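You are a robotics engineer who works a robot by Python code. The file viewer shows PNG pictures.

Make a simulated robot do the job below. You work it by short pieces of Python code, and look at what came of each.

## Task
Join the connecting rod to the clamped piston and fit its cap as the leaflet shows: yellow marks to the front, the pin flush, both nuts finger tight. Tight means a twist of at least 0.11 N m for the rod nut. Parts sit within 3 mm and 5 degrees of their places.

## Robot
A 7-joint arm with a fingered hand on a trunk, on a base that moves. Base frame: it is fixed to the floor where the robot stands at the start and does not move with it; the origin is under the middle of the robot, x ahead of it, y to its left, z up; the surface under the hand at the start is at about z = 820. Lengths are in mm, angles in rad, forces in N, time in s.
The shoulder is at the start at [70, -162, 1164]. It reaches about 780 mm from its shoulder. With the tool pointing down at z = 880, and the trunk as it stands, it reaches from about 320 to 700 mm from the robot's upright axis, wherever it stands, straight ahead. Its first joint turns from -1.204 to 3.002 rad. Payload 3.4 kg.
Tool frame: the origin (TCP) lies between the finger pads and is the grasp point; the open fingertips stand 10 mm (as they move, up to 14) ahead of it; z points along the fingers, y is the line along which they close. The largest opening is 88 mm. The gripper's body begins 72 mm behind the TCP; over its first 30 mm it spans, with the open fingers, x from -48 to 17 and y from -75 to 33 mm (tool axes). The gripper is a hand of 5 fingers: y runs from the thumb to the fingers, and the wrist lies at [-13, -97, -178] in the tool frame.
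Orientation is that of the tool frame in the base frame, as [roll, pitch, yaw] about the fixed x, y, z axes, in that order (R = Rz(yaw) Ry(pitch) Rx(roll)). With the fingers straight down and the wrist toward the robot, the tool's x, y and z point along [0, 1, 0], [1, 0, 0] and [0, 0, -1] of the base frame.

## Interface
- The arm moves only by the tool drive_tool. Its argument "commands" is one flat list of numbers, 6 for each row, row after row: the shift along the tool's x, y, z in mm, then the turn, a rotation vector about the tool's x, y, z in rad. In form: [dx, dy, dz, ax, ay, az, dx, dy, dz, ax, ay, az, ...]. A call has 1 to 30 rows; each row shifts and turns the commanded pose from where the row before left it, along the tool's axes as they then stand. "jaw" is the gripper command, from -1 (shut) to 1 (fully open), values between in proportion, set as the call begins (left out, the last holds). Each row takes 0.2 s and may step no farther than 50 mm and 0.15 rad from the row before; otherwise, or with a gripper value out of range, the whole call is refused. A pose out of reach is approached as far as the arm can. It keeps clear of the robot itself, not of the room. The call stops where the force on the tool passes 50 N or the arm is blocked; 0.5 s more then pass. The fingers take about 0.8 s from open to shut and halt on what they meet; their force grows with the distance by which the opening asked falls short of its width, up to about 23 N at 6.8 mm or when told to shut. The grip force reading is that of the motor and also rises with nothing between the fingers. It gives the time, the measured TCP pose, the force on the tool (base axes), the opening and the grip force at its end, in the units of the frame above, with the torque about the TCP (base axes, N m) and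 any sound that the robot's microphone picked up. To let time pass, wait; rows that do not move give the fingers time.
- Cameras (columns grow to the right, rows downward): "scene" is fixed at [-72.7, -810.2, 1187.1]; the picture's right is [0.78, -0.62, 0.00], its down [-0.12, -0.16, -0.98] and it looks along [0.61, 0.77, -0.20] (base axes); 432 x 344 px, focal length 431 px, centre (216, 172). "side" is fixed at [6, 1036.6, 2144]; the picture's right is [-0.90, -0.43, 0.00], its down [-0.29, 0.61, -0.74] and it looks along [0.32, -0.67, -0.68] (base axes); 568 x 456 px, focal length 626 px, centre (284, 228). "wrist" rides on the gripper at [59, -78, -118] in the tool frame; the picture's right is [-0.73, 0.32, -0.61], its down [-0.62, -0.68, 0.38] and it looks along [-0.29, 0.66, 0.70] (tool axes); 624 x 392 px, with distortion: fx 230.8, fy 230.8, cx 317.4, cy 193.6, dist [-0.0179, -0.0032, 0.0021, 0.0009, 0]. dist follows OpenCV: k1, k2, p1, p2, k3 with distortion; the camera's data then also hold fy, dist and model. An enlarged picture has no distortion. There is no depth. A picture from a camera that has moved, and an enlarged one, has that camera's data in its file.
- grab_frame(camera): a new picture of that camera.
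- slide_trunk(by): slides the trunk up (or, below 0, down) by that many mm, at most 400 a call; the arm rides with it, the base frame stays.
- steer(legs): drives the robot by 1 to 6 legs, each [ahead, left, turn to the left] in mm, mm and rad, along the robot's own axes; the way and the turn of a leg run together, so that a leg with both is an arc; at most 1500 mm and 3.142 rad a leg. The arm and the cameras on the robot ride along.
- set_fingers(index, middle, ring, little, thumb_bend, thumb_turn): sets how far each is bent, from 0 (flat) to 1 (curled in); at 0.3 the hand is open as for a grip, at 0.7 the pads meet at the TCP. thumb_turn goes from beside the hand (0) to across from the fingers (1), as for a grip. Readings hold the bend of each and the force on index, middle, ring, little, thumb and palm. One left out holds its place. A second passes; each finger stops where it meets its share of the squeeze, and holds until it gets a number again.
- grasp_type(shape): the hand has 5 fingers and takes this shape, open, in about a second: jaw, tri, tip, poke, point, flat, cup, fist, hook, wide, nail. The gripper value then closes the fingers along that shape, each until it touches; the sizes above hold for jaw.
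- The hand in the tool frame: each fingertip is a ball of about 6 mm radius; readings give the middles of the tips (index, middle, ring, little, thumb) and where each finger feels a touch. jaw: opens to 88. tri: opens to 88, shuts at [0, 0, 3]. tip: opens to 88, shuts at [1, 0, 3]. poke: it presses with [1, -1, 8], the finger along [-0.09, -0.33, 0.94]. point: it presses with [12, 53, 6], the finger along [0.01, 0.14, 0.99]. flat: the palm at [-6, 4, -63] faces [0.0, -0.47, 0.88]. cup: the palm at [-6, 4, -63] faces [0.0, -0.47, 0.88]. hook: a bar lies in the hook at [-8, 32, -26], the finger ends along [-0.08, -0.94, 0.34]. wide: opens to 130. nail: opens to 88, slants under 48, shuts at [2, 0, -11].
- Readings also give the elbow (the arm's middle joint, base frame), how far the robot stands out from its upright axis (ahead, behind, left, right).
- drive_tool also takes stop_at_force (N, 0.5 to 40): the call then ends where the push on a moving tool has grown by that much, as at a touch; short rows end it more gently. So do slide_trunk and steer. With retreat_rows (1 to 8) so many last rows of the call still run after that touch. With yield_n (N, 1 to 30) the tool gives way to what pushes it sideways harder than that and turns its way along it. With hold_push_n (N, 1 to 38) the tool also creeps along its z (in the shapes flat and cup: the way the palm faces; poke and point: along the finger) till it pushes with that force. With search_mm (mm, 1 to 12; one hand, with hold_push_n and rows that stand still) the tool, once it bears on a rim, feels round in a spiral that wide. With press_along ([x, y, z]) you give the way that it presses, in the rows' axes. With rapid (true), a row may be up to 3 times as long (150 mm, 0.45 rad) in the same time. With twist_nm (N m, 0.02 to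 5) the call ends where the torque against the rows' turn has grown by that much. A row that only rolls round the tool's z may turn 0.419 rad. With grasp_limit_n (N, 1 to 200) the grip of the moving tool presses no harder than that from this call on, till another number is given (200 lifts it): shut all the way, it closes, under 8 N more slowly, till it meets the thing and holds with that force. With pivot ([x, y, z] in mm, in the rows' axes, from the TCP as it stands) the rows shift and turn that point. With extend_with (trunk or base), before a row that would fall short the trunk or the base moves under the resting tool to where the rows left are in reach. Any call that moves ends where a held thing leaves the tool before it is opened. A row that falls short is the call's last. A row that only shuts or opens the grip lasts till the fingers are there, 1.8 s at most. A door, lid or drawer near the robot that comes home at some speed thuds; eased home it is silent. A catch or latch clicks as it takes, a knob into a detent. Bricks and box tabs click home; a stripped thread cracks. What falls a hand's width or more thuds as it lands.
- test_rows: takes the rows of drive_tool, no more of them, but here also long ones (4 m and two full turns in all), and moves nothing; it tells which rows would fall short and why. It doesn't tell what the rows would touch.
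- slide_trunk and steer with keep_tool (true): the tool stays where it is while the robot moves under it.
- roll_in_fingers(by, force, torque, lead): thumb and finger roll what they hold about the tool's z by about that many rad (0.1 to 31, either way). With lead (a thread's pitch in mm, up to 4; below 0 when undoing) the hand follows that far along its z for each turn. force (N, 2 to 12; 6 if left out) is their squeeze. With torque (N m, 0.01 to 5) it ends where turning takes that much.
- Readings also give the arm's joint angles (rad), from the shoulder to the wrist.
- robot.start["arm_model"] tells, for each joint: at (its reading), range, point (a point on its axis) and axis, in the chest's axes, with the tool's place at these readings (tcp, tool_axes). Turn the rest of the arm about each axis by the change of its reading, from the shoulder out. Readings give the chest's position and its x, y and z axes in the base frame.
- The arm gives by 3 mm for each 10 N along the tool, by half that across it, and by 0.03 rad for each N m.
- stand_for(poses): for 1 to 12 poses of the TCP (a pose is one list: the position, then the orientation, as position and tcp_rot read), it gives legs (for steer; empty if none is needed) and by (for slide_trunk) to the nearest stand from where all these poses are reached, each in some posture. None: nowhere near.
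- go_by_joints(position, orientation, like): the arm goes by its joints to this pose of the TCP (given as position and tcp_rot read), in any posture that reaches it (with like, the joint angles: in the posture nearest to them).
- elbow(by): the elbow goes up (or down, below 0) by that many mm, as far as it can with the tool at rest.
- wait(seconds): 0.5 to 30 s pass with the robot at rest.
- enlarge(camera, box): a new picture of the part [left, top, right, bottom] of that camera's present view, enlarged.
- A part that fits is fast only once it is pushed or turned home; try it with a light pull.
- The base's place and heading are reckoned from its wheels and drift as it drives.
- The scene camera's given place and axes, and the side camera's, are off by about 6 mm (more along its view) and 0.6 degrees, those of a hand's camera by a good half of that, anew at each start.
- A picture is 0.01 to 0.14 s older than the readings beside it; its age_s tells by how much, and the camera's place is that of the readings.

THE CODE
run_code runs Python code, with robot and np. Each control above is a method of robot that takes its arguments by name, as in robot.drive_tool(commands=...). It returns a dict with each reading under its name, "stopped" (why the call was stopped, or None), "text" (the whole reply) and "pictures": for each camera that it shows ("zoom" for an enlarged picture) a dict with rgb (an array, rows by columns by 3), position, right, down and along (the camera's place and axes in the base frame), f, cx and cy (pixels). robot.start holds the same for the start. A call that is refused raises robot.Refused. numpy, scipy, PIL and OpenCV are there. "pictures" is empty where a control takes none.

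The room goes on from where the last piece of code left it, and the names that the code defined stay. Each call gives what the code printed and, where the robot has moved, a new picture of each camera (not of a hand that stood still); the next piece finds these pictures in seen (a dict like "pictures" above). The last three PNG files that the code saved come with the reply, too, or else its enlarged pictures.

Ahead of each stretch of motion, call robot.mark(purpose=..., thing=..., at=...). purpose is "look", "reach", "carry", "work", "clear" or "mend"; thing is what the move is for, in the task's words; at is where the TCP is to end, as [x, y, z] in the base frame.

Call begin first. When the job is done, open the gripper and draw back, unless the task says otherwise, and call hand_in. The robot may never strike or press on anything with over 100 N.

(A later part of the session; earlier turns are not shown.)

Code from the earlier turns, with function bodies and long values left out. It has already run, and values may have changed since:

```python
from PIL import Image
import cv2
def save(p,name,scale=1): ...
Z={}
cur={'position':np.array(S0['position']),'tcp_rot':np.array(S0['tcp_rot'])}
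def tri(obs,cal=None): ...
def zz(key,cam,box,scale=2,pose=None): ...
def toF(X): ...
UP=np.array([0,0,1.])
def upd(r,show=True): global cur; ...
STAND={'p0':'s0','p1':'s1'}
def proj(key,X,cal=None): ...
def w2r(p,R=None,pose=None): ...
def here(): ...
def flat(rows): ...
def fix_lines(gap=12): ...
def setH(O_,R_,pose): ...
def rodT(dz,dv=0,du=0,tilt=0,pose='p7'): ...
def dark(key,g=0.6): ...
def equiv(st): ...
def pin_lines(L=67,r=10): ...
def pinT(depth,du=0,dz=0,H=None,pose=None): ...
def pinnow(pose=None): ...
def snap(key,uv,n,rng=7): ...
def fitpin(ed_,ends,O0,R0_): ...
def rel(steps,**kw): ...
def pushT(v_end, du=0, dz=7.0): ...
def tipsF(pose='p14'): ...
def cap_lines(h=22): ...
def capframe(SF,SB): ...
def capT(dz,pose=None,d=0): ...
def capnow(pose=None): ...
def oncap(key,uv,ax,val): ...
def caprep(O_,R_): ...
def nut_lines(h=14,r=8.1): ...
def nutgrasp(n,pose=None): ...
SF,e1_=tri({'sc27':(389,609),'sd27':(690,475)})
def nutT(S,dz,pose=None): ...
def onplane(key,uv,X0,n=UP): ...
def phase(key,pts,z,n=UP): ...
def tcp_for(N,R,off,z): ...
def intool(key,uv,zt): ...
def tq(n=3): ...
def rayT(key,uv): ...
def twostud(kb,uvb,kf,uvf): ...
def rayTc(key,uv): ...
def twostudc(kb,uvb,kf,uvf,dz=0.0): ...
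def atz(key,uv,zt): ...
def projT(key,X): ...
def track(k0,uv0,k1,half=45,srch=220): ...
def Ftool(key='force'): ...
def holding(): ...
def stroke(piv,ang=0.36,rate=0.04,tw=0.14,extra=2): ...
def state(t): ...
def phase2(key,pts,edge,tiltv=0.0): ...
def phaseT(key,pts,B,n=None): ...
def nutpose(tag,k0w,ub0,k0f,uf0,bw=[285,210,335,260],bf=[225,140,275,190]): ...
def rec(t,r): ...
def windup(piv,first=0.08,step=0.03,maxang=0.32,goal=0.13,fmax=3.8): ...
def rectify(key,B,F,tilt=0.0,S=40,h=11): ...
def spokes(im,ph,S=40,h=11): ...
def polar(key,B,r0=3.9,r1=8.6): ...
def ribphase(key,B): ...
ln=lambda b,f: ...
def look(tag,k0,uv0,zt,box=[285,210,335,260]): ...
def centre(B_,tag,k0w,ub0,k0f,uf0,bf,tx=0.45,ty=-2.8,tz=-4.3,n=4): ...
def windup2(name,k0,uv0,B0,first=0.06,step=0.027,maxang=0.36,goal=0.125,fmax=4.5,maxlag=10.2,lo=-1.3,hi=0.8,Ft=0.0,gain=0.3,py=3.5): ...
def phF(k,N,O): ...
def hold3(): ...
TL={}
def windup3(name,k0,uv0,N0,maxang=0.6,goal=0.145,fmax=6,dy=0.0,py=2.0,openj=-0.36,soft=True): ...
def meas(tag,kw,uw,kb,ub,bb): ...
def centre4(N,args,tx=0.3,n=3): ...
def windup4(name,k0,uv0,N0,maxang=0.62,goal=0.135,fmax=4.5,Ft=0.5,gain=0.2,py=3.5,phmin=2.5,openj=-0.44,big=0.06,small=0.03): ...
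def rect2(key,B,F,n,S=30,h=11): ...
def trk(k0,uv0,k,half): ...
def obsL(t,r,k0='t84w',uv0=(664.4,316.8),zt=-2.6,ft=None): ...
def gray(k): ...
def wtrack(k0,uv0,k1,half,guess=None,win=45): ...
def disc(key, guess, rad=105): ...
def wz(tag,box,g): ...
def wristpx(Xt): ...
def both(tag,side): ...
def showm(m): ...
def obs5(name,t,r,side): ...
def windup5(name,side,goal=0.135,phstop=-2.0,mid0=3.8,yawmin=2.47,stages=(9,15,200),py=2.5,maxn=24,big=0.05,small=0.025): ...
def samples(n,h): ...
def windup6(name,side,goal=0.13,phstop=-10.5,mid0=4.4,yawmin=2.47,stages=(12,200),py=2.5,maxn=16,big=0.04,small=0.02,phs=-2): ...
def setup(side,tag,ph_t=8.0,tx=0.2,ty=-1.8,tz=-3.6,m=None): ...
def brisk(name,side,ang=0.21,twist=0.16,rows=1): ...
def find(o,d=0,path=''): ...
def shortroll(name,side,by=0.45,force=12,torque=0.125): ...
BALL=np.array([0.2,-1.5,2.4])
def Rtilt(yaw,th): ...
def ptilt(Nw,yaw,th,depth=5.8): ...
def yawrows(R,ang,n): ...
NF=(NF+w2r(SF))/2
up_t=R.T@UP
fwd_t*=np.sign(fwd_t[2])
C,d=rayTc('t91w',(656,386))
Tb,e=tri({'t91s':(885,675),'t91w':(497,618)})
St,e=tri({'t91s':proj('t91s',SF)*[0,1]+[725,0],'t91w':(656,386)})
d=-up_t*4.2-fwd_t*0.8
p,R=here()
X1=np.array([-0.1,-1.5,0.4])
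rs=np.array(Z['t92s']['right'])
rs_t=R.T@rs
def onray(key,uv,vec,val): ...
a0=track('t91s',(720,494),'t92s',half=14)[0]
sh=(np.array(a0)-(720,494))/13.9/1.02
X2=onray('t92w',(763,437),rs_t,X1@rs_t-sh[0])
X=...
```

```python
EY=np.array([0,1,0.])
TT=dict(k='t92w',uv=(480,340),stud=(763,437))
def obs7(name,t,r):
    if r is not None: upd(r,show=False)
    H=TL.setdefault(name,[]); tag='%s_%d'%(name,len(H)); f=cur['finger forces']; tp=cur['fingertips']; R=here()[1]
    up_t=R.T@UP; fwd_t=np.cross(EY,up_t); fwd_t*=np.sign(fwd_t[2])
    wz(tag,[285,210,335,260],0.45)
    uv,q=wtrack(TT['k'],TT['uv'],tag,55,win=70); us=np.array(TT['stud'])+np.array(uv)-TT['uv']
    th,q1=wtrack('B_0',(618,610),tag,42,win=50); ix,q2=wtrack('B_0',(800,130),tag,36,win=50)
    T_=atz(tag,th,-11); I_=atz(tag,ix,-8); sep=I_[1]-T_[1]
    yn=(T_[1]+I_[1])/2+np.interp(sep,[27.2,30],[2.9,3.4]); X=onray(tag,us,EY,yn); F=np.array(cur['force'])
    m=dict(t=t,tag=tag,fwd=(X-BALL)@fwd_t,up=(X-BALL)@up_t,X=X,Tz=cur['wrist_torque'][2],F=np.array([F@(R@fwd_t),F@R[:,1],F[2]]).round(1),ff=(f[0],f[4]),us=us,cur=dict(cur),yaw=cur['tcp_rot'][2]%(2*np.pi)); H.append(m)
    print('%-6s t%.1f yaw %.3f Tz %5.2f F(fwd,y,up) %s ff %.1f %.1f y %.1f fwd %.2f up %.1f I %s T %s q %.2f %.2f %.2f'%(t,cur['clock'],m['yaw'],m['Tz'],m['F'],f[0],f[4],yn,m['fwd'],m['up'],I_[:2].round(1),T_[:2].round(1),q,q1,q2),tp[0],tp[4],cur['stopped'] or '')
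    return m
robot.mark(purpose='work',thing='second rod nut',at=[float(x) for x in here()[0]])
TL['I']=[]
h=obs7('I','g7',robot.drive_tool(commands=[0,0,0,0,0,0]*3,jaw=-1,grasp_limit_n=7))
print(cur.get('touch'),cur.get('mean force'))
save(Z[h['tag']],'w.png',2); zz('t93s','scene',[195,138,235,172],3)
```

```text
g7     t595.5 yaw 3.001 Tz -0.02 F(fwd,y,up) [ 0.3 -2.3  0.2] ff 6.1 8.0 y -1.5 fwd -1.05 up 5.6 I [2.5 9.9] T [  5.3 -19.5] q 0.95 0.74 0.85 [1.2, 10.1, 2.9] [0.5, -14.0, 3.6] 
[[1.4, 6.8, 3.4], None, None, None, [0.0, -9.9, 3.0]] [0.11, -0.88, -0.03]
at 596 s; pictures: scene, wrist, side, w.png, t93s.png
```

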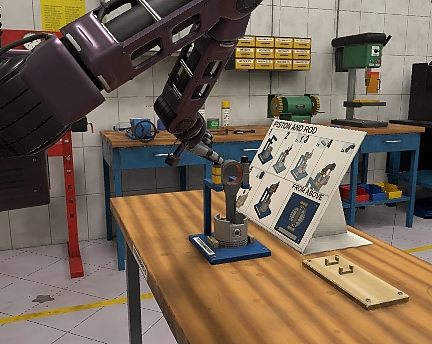

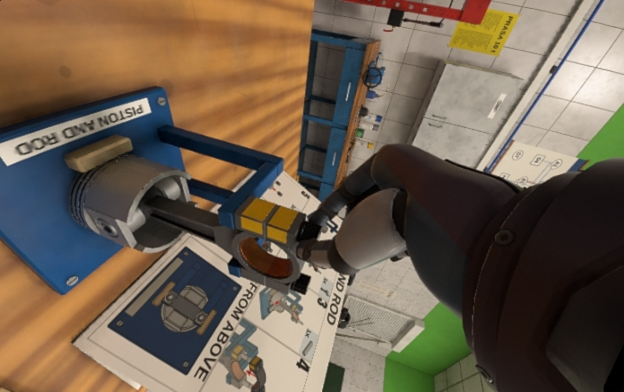

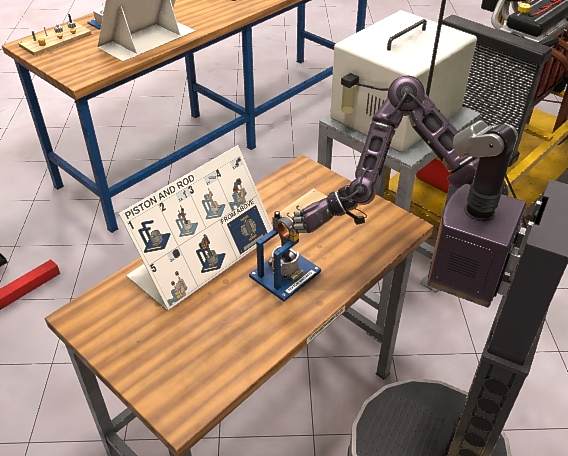

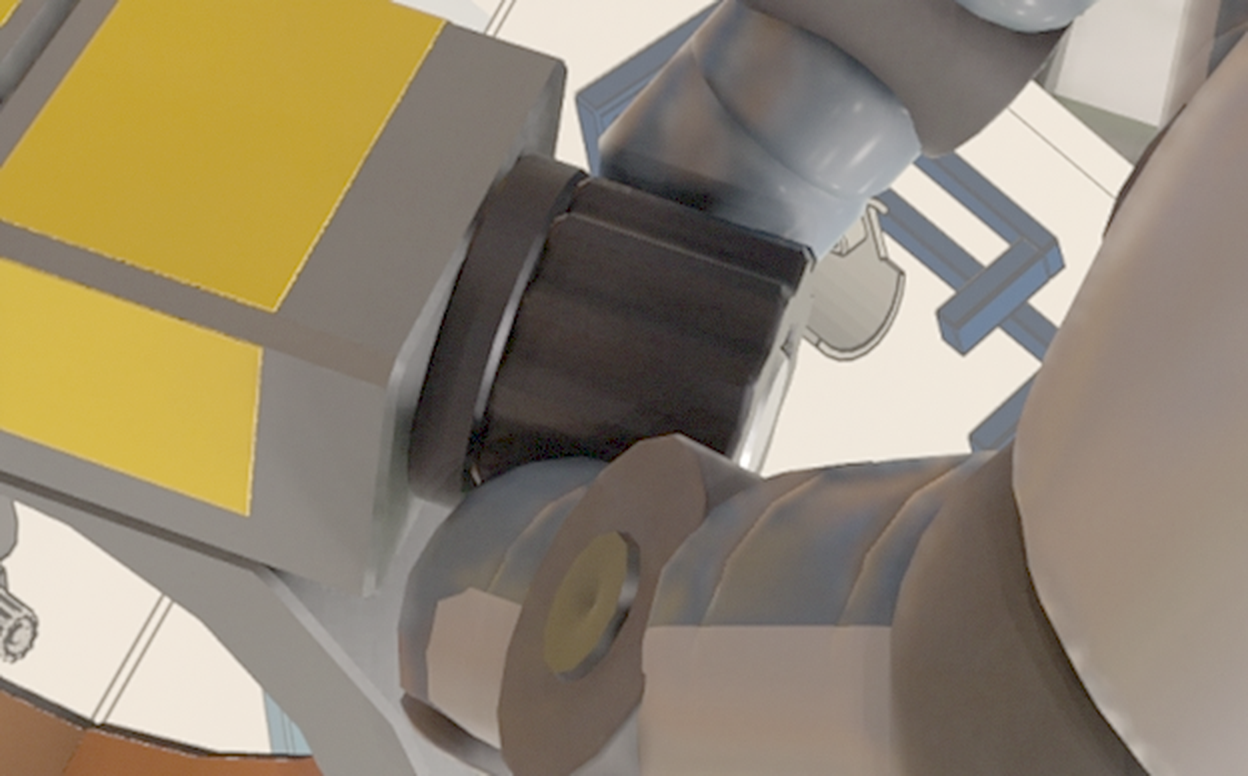

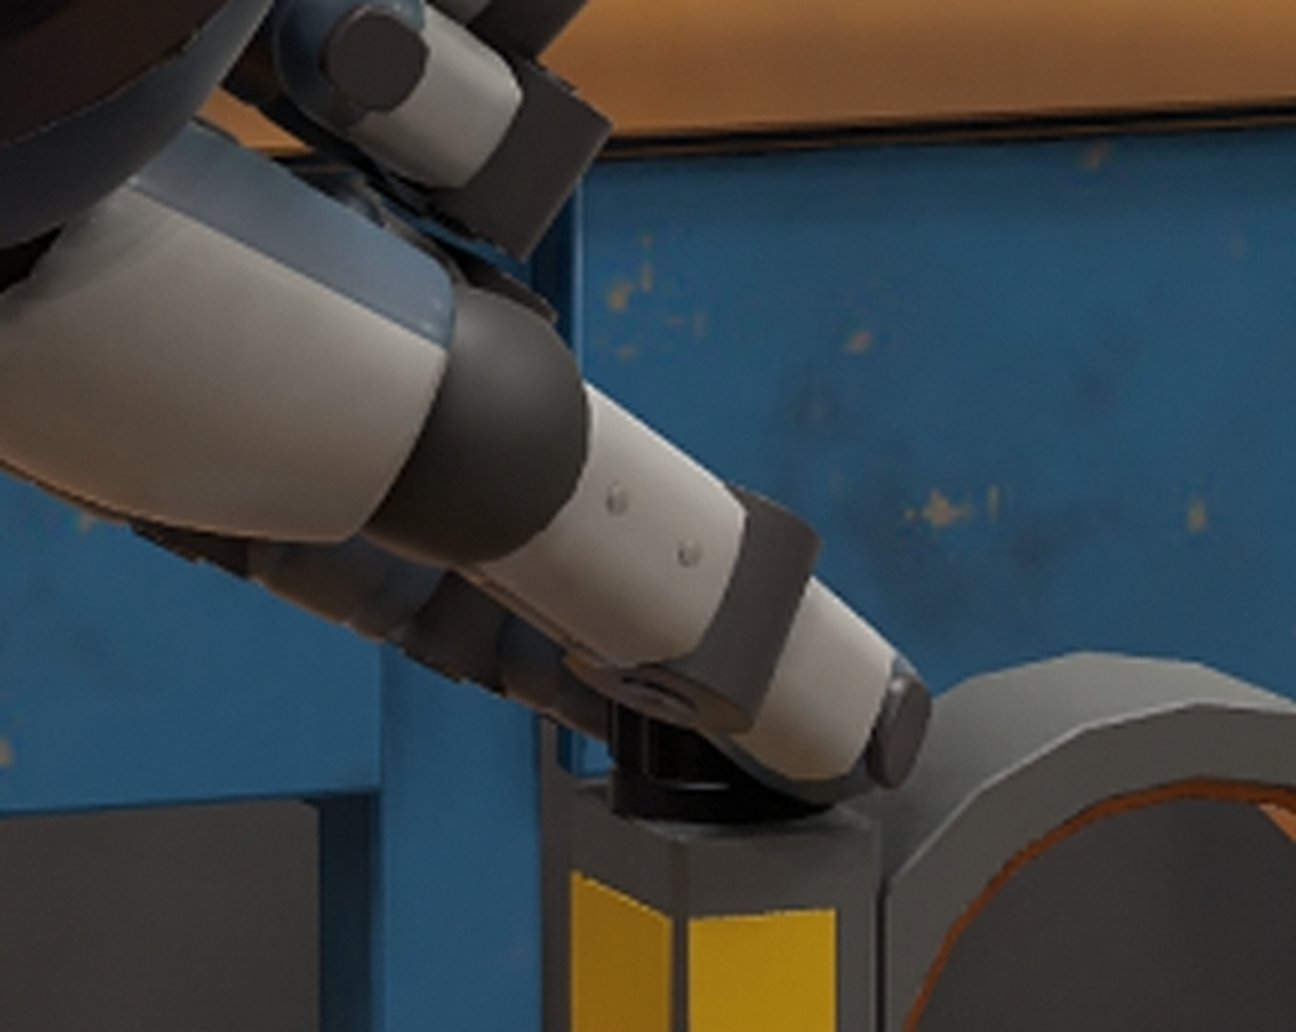

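```python
def tilttwist(name,ang=0.25,n=2,twist=0.14,hold=3,first=None):
    H=TL.setdefault(name,[]); f0=first if first is not None else H[-1]['fwd']
    h=obs7(name,'g200',robot.drive_tool(commands=[0,0,0,0,0,0]*3,jaw=-1,grasp_limit_n=200))
    if min(h['ff'])<17 and abs(h['fwd']-f0)<1.2: h=obs7(name,'more',robot.drive_tool(commands=[0,0,0,0,0,0]*2))
    if min(h['ff'])>15 and abs(h['fwd']-f0)<1.5 and abs(h['F'][0])<4:
        R=here()[1]; ax=R.T@(-UP)
        r=robot.drive_tool(commands=flat(np.array([np.r_[0,0,0,ax*ang/n]]*n)),pivot=[float(x) for x in h['X']+ax*h['up']],twist_nm=twist)
        h=obs7(name,'twist',r)
        tz=[]
        for i in range(hold):
            if abs(h['F'][0])>4.5 or min(cur['finger forces'][0],cur['finger forces'][4])<10 or abs(h['fwd']-f0)>2.0: break
            h=obs7(name,'hold',robot.wait(seconds=0.5))
    tp=cur['fingertips']
    if tp[0][1]-tp[4][1]>15:
        upd(robot.drive_tool(commands=[0,0,-0.05,0,0,0]*3,jaw=-0.42,stop_at_force=10),show=False); state('opened')
    else: print('LOST')
    wz(name+'_open',[285,210,335,260],0.45)
    ims=[cv2.resize(np.asarray(Z[k]['rgb'])[:,130:530],None,fx=1.0,fy=1.0) for k in [g['tag'] for g in H[-7:]]+[name+'_open']]
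    while len(ims)%4: ims.append(ims[0]*0)
    Image.fromarray(np.vstack([np.hstack(ims[i:i+4]) for i in range(0,len(ims),4)])).save('seq.png')
tilttwist('I')
save(Z['I_open'],'w.png',2)
```

```text
g200   t596.4 yaw 3.001 Tz  0.03 F(fwd,y,up) [ 1.2 -1.5  0. ] ff 21.3 22.4 y -1.5 fwd -1.14 up 5.6 I [2.8 9.1] T [  5.4 -18. ] q 0.91 0.78 0.85 [0.8, 9.0, 2.5] [0.3, -13.1, 2.9] 
twist  t597.2 yaw 2.755 Tz  0.10 F(fwd,y,up) [0.4 1.7 1.6] ff 24.4 22.8 y -0.9 fwd 0.13 up 6.3 I [2.6 9.8] T [  4.4 -17.5] q 0.90 0.82 0.85 [0.8, 9.0, 2.5] [-1.0, -13.7, 2.5] 
hold   t597.7 yaw 2.752 Tz  0.12 F(fwd,y,up) [-0.5  2.   0.5] ff 24.5 22.5 y -0.7 fwd -0.64 up 6.4 I [ 3.5 10. ] T [  4.4 -17.3] q 0.90 0.82 0.85 [0.8, 9.0, 2.5] [-1.0, -13.7, 2.5] 
hold   t598.2 yaw 2.752 Tz  0.12 F(fwd,y,up) [ 0.4  2.4 -0.1] ff 25.0 22.7 y -0.6 fwd 0.22 up 6.3 I [ 3.4 10.1] T [  4.5 -17.2] q 0.89 0.82 0.85 [0.8, 9.0, 2.5] [-1.0, -13.7, 2.5] 
hold   t598.7 yaw 2.752 Tz  0.13 F(fwd,y,up) [0.3 2.4 0.4] ff 25.0 22.9 y -0.5 fwd 0.33 up 6.5 I [ 3.2 10.3] T [  4.3 -17.1] q 0.89 0.82 0.85 [0.8, 9.0, 2.5] [-1.0, -13.7, 2.5] 
opened clk 600.2 stop None Tz 0.01 Ft [ 0.1  0.4 -0.7] yaw 2.753 ff 0.1 0.1 tips [0.5, 19.4, 3.1] [0.1, -20.4, 1.9] touch None None
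at 600 s; pictures: scene, wrist, side, seq.png, w.png
```

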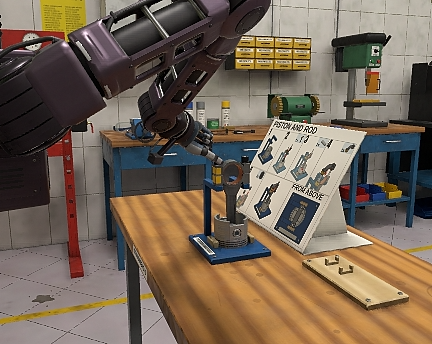

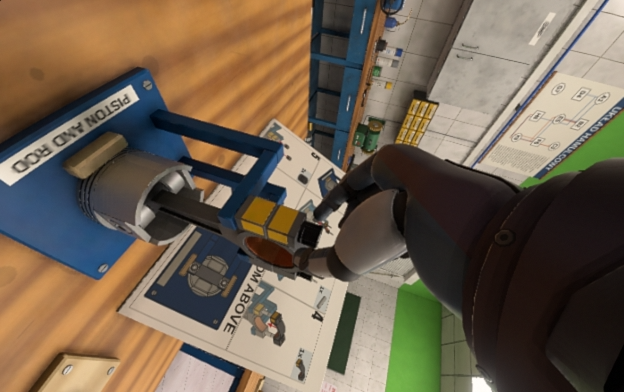

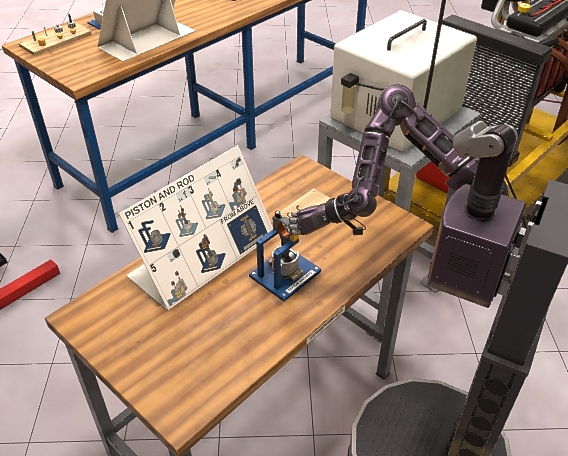

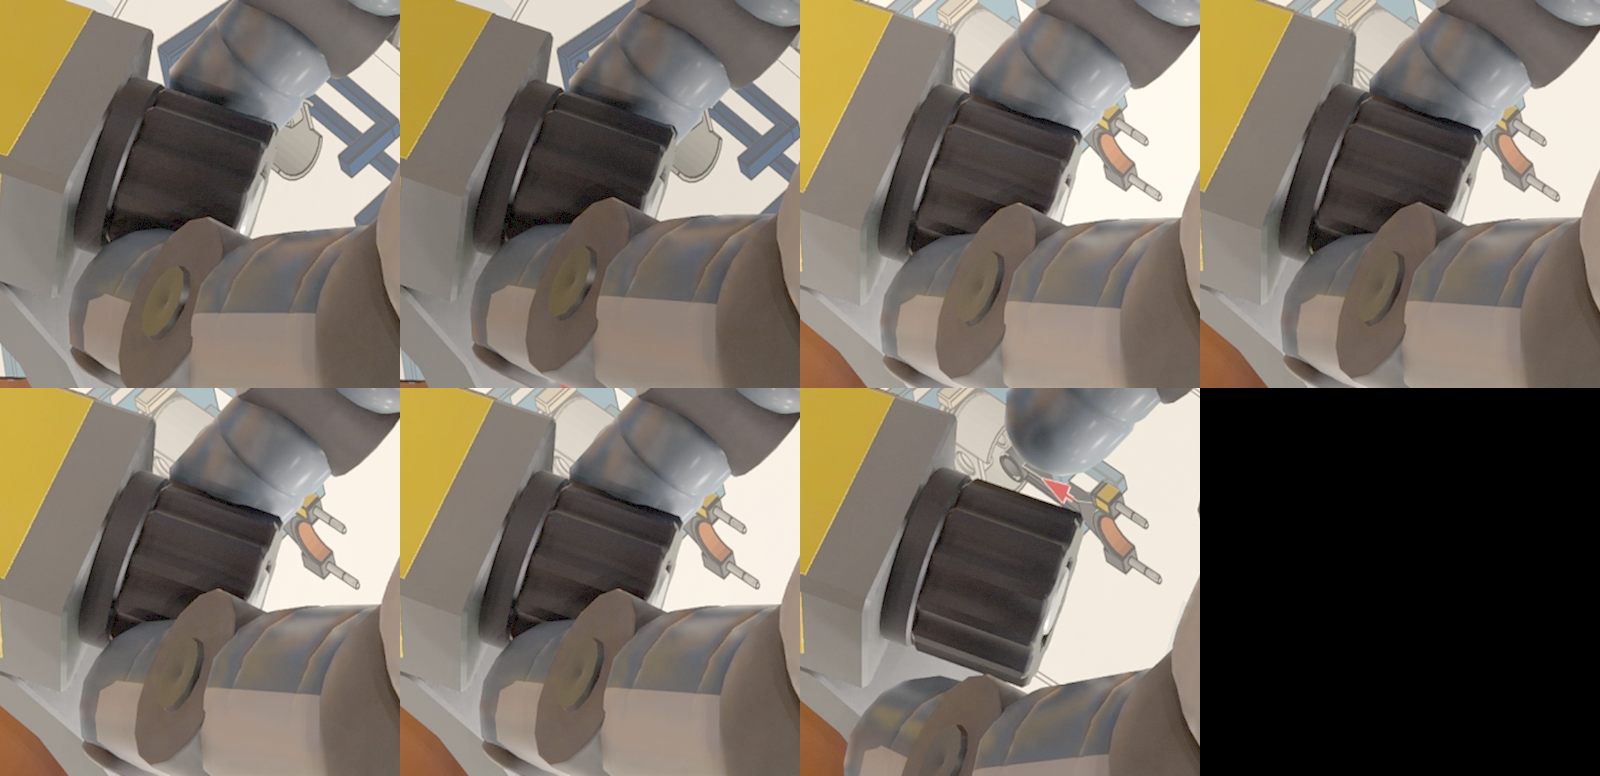

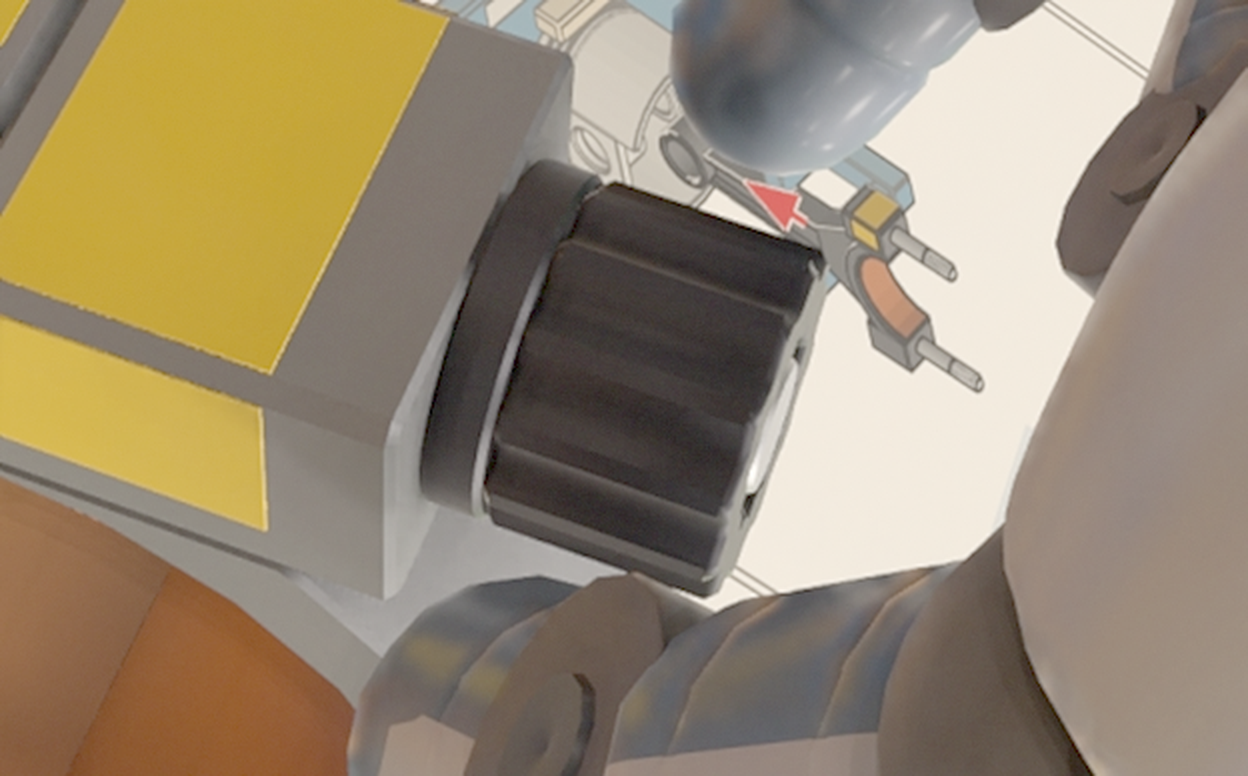

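```python
import inspect
for h in TL['I']:
    print(h['t'],h['tag'],'yaw %.3f'%h['yaw'],'Tz',h['Tz'],'F',h['F'],'ff',h['ff'],'fwd %.2f up %.2f'%(h['fwd'],h['up']),h['X'].round(1),h['cur']['position'],h['cur']['tcp_rot'],h['cur']['fingertips'][0],h['cur']['fingertips'][4], h['cur']['wrist_torque'])
STAND['p93']='s2'
zz('b93s','scene',[205,140,262,195],3,'p93'); zz('b93d','side',[262,195,312,250],2,'p93')
m=obs7('J','look',None)
```

```text
g7 I_0 yaw 3.001 Tz -0.02 F [ 0.3 -2.3  0.2] ff (6.1, 8.0) fwd -1.05 up 5.59 [-3.8 -1.5 -1.7] [505.9, -89.9, 1027.6] [-3.137, 0.962, 3.001] [1.2, 10.1, 2.9] [0.5, -14.0, 3.6] [0.04, 0.01, -0.02]
g200 I_1 yaw 3.001 Tz 0.03 F [ 1.2 -1.5  0. ] ff (21.3, 22.4) fwd -1.14 up 5.60 [-3.7 -1.5 -1.7] [505.8, -89.5, 1027.6] [-3.137, 0.962, 3.001] [0.8, 9.0, 2.5] [0.3, -13.1, 2.9] [0.01, -0.01, 0.03]
twist I_2 yaw 2.755 Tz 0.1 F [0.4 1.7 1.6] ff (24.4, 22.8) fwd 0.13 up 6.27 [-5.  -0.9 -1.1] [507.6, -88.5, 1026.7] [-3.136, 0.965, 2.755] [0.8, 9.0, 2.5] [-1.0, -13.7, 2.5] [0.08, -0.02, 0.1]
hold I_3 yaw 2.752 Tz 0.12 F [-0.5  2.   0.5] ff (24.5, 22.5) fwd -0.64 up 6.43 [-4.7 -0.7 -1.8] [507.5, -88.6, 1026.7] [-3.14, 0.966, 2.752] [0.8, 9.0, 2.5] [-1.0, -13.7, 2.5] [0.03, 0.0, 0.12]
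hold I_4 yaw 2.752 Tz 0.12 F [ 0.4  2.4 -0.1] ff (25.0, 22.7) fwd 0.22 up 6.29 [-5.1 -0.6 -1. ] [507.5, -88.7, 1026.7] [-3.14, 0.966, 2.752] [0.8, 9.0, 2.5] [-1.0, -13.7, 2.5] [0.06, 0.01, 0.12]
hold I_5 yaw 2.752 Tz 0.13 F [0.3 2.4 0.4] ff (25.0, 22.9) fwd 0.33 up 6.47 [-5.3 -0.5 -1. ] [507.5, -88.7, 1026.7] [-3.139, 0.965, 2.752] [0.8, 9.0, 2.5] [-1.0, -13.7, 2.5] [0.06, -0.02, 0.13]
look   t600.2 yaw 2.753 Tz  0.01 F(fwd,y,up) [-0.7  0.4  0.3] ff 0.1 0.1 y 2.0 fwd 6.10 up 6.1 I [ 2.7 11.4] T [  3.6 -13.3] q 0.95 0.68 0.56 [0.5, 19.4, 3.1] [0.1, -20.4, 1.9]
at 600 s; pictures: b93s.png, b93d.png
```

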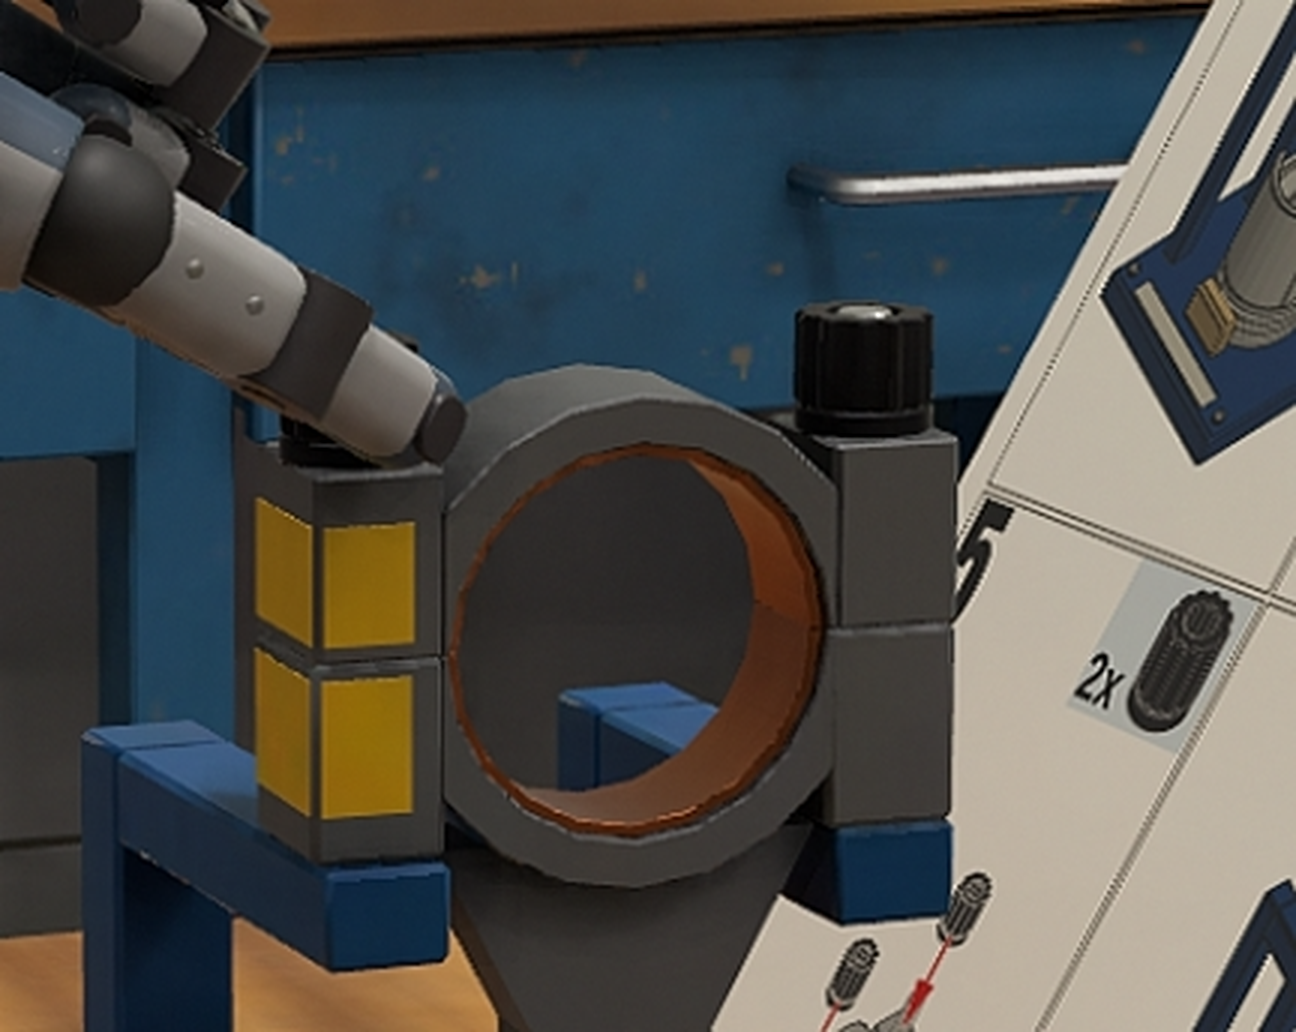

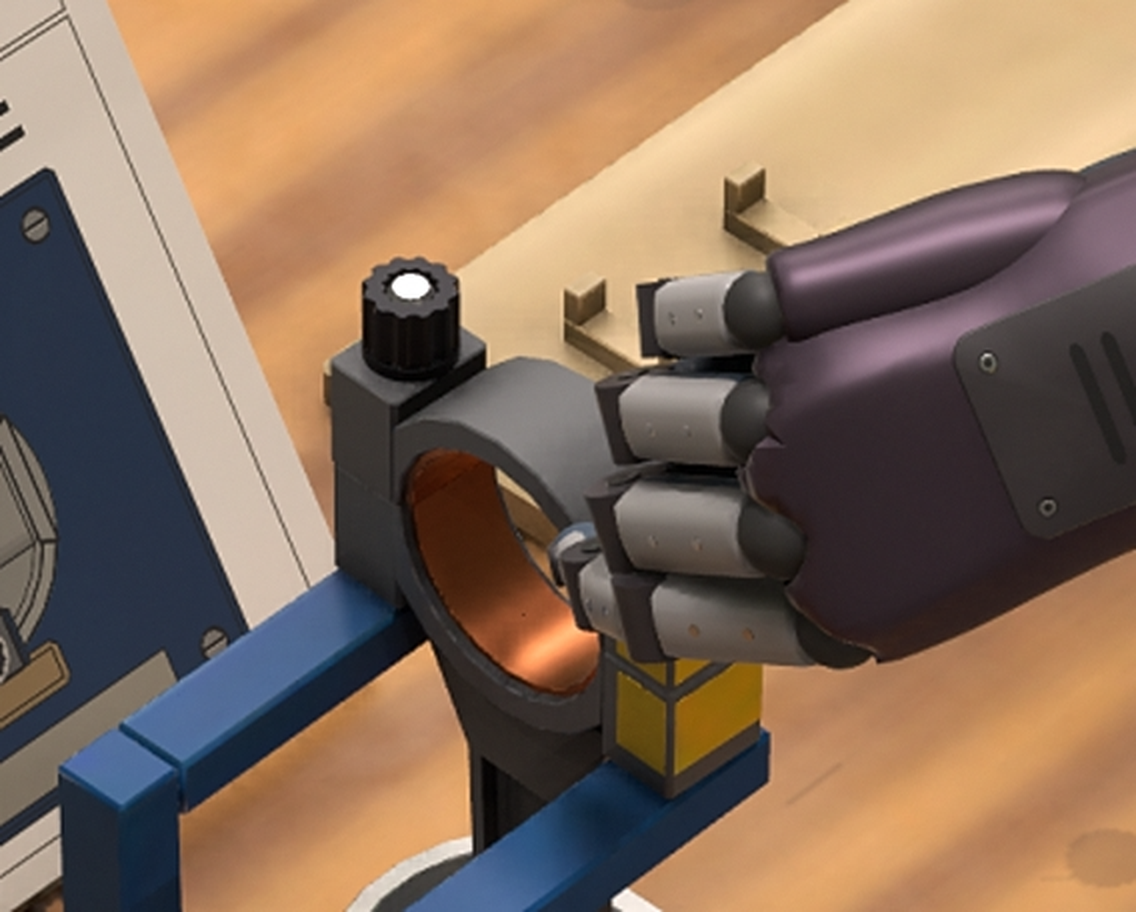

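```python
import types
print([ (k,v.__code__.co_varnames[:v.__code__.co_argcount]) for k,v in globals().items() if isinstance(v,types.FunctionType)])
ims=[np.asarray(Z[k]['rgb']) for k in ['t92w','I_0','I_5','J_0']]
print([i.shape for i in ims])
def gam(a,g=0.45): return (255*(a/255.)**g).astype(np.uint8)
Image.fromarray(np.vstack([np.hstack([gam(i) for i in ims[:2]]),np.hstack([gam(i) for i in ims[2:]])])).save('cmp.png')
```

```text
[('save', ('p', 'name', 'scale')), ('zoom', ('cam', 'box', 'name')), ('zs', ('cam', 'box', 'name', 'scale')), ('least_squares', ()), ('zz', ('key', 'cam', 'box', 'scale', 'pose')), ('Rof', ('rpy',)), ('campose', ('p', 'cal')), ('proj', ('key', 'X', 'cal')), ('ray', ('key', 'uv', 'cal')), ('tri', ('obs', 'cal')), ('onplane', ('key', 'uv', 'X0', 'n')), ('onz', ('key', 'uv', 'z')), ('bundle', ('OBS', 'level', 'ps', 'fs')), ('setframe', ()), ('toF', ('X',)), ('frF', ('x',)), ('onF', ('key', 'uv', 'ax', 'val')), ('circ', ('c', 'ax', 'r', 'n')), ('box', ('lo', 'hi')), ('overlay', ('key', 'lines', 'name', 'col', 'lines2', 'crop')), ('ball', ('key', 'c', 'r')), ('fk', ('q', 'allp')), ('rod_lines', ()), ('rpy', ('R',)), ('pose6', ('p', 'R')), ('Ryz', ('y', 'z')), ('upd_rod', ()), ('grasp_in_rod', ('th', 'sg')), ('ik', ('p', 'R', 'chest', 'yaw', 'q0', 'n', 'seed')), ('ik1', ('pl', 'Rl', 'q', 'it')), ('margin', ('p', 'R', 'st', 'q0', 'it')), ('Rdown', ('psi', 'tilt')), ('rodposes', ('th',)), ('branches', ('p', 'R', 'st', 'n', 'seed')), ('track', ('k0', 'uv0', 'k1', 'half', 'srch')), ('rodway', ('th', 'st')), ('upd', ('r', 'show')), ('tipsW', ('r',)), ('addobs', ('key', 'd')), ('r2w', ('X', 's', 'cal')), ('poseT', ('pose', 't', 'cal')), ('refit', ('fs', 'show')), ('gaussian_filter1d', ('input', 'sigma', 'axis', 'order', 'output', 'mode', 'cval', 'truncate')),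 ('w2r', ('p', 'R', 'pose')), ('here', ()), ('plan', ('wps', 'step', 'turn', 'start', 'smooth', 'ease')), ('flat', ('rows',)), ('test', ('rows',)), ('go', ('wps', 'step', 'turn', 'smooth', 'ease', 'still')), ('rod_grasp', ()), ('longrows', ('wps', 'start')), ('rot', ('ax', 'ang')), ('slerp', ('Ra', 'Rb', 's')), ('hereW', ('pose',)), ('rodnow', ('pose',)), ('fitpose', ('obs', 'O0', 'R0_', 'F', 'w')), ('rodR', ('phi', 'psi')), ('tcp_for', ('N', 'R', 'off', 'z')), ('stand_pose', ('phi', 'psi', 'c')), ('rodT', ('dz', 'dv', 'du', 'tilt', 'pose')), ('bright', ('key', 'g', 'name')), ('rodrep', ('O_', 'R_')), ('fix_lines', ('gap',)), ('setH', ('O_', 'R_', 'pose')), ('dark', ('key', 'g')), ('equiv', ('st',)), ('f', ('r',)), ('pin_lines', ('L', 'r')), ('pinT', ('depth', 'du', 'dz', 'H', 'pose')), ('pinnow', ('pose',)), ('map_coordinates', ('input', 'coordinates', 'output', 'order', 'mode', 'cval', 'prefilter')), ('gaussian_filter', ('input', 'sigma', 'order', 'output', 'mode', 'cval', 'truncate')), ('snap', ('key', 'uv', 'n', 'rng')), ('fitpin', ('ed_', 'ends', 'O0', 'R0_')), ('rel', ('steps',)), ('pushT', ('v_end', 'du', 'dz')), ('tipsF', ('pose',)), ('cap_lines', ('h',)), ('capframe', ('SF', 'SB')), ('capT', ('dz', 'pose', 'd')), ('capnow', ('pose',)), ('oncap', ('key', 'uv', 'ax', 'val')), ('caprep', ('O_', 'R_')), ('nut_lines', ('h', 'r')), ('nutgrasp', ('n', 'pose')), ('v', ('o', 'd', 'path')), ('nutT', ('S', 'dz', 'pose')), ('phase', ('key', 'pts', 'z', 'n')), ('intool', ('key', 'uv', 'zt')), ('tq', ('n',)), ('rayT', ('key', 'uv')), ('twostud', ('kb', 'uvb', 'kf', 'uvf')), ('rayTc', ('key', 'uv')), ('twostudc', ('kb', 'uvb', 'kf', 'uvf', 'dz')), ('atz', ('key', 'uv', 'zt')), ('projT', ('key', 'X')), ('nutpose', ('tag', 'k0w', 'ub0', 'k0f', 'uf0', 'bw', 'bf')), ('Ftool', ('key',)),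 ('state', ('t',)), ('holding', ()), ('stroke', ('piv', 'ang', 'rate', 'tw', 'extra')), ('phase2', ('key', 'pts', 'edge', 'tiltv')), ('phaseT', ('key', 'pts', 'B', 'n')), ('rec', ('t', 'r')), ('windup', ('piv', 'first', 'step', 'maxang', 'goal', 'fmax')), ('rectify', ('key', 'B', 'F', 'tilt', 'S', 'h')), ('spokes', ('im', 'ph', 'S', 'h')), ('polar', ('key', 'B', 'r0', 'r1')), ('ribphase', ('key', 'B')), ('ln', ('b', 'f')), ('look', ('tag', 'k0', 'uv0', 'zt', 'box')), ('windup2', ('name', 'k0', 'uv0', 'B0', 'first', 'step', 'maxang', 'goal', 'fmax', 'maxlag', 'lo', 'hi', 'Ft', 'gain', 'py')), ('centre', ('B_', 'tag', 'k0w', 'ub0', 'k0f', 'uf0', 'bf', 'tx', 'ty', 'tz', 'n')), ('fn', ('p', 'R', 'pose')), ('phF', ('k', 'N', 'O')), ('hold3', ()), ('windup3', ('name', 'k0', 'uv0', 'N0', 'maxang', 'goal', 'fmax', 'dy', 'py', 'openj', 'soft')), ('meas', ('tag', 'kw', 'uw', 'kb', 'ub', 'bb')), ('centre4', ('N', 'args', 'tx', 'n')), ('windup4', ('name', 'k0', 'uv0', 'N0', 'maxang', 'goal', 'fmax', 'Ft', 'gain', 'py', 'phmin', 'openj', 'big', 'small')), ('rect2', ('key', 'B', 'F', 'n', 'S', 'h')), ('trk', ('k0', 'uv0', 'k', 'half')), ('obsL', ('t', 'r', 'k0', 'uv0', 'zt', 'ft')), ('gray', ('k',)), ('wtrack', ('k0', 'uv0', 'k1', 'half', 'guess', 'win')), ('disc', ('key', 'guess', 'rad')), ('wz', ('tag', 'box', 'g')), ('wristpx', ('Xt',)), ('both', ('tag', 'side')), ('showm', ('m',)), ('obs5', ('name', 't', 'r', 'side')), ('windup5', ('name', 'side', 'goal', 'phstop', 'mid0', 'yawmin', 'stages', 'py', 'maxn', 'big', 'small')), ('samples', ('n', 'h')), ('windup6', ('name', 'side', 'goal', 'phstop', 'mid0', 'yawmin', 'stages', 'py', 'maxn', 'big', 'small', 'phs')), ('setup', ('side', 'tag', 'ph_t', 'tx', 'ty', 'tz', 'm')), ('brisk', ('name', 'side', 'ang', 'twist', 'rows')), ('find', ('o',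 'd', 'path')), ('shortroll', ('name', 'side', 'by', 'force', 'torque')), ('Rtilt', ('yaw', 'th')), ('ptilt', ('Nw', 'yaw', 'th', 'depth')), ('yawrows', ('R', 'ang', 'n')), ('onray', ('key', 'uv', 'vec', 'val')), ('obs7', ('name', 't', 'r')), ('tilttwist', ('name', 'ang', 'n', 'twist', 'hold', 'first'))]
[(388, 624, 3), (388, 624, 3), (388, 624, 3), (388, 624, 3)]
at 600 s; pictures: cmp.png
```

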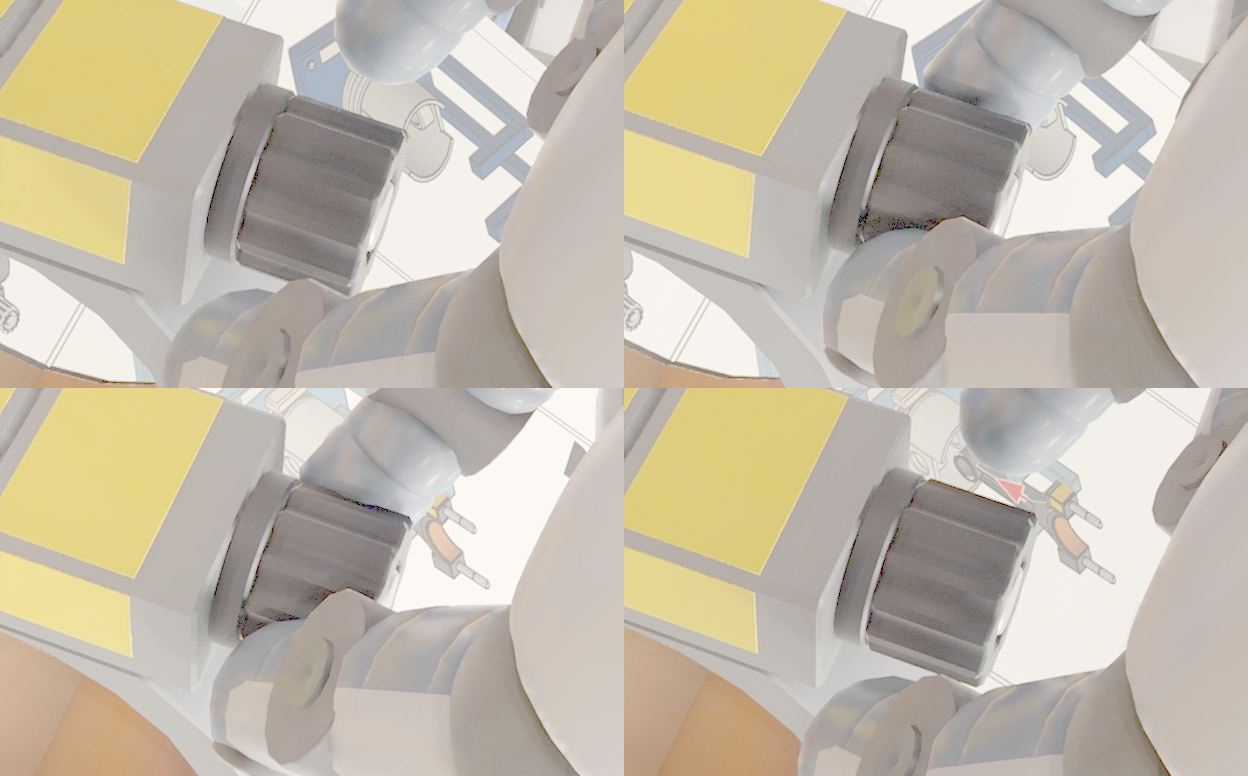

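```python
def unwrap(key,X,r=8.2,a0=-100,a1=100,h0=1,h1=-15,S=4,SZ=16):
    R=Z[key]['tcp'][1]; up_t=R.T@UP; fwd_t=np.cross(EY,up_t); fwd_t*=np.sign(fwd_t[2]); fwd_t/=np.linalg.norm(fwd_t)
    lf=np.cross(up_t,fwd_t)
    a=np.radians(np.arange(a0,a1,1/S)); h=np.arange(h0,h1,-1/SZ)
    A,Hh=np.meshgrid(a,h)
    P=X+r*(np.cos(A)[...,None]*(-fwd_t)+np.sin(A)[...,None]*(-lf))+Hh[...,None]*up_t
    return P
def projTv(key,P):
    sh=P.shape[:-1]; out=np.array([projT(key,p) for p in P.reshape(-1,3)[:1]])
    return out
print(projTv('J_0',unwrap('J_0',np.array([-5,-1,-1.]))))
print({k:(v if k!='rgb' else None) for k,v in Z['J_0'].items()})
```

```text
[[[838.334 311.909]]]
{'position': array([ 357.4, -111.1, 1046.8]), 'right': array([0.044, 0.335, 0.941]), 'down': array([ 0.357, -0.885,  0.298]), 'along': array([ 0.933,  0.323, -0.158]), 'f': 1795.1, 'cx': 369.5, 'cy': -127.9, 'age_s': 0.024, 'rgb': None, 'scale': 2, 'cam': 'wrist', 'tcp': (array([ 507.2,  -89. , 1026.9]), array([[-0.527,  0.383,  0.759],
       [ 0.216,  0.924, -0.317],
       [-0.822, -0.003, -0.569]])), 'pose': None}
at 600 s; pictures: none, as the robot has not moved
```

```python
def studX(tag,yn):
    uv,q=wtrack(TT['k'],TT['uv'],tag,55,win=70); us=np.array(TT['stud'])+np.array(uv)-TT['uv']
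    return onray(tag,us,EY,yn)
def unw(key,X,**kw):
    P=unwrap(key,X,**kw); uv=projT(key,P.reshape(-1,3)).reshape(P.shape[0],P.shape[1],2)/2
    g=np.asarray(Z[key]['rgb']).astype(np.float32).mean(2)
    return cv2.remap(g,uv[...,0].astype(np.float32),uv[...,1].astype(np.float32),cv2.INTER_LINEAR)
out=[]
for k in ['t92w','I_0','I_1','I_5','J_0']:
    X=studX(k,-1.3); print(k,X.round(2))
    g=unw(k,X,a0=-70,a1=110,S=6,SZ=12)
    g=np.clip(255*(g/60)**0.6,0,255).astype(np.uint8); g=cv2.cvtColor(g,cv2.COLOR_GRAY2RGB)
    for a in range(-70,110,10): cv2.line(g,((a+70)*6,0),((a+70)*6,14 if a%30 else 30),(255,0,0),1)
    out.append(g)
Image.fromarray(np.vstack(out)).save('unw.png')
```

```text
t92w [-5.04 -1.3   0.08]
I_0 [-3.97 -1.3  -1.33]
I_1 [-3.91 -1.3  -1.42]
I_5 [-4.64 -1.3  -2.21]
J_0 [-5.64 -1.3  -0.76]
at 600 s; pictures: unw.png
```

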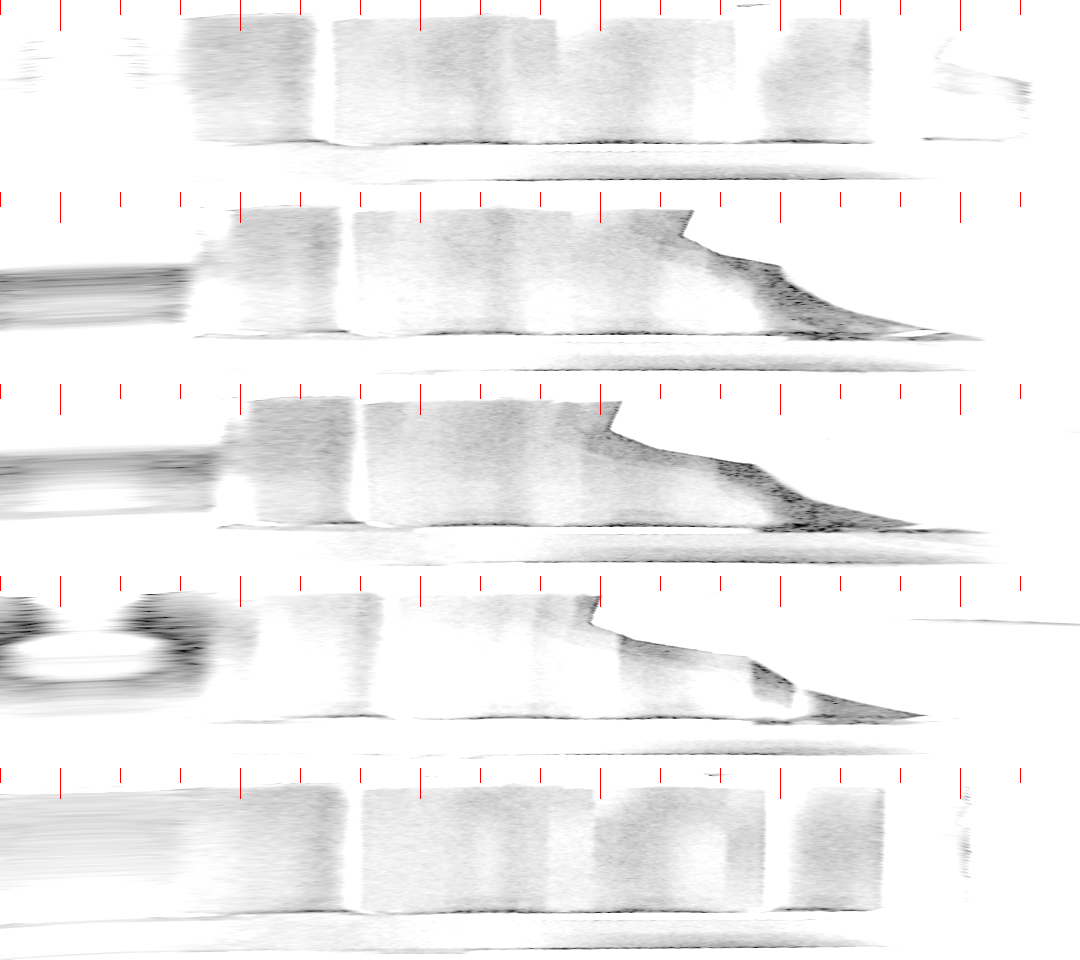

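```python
robot.mark(purpose='work',thing='second rod nut',at=[507,-90,1027])
R=here()[1]; ax=R.T@UP; up_t=ax; fwd_t=np.cross(EY,up_t); fwd_t*=np.sign(fwd_t[2])
piv=BALL+fwd_t*0.2
rows=np.array([np.r_[up_t*0.5+fwd_t*0.5,ax*0.08],np.zeros(6)])
upd(robot.drive_tool(commands=flat(rows),pivot=[float(x) for x in piv],stop_at_force=10))
TL['J']=[]
wz('J_pre',[285,210,335,260],0.45); X=studX('J_pre',-1.5); print('open',X.round(2),(X-BALL)@fwd_t,(X-BALL)@up_t)
h=obs7('J','g7',robot.drive_tool(commands=[0]*18,jaw=-1,grasp_limit_n=7))
Image.fromarray(np.hstack([gam(np.asarray(Z[k]['rgb'])) for k in ['J_pre','J_0']])).save('cmp.png')
```

```text
{'stopped': None, 'clock': 601.0, 'position': [505.7, -90.4, 1029.0], 'tcp_rot': [-3.136, 0.966, 2.828], 'force': [0.0, -0.2, 0.2], 'wrist_torque': [0.01, 0.01, 0.02], 'gripper_width': 26.1, 'finger_force': 0.1}
open [-4.78 -1.5  -0.51] 0.4408426526738754 5.750591777889677
g7     t602.8 yaw 2.825 Tz  0.02 F(fwd,y,up) [1.1 0.2 0.6] ff 6.9 7.1 y -1.4 fwd -0.45 up 5.7 I [-0.9 10.1] T [  4.8 -19.6] q 0.93 0.77 0.87 [-0.2, 10.2, 2.8] [0.0, -12.8, 1.8]
at 603 s; pictures: scene, wrist, side, cmp.png
```

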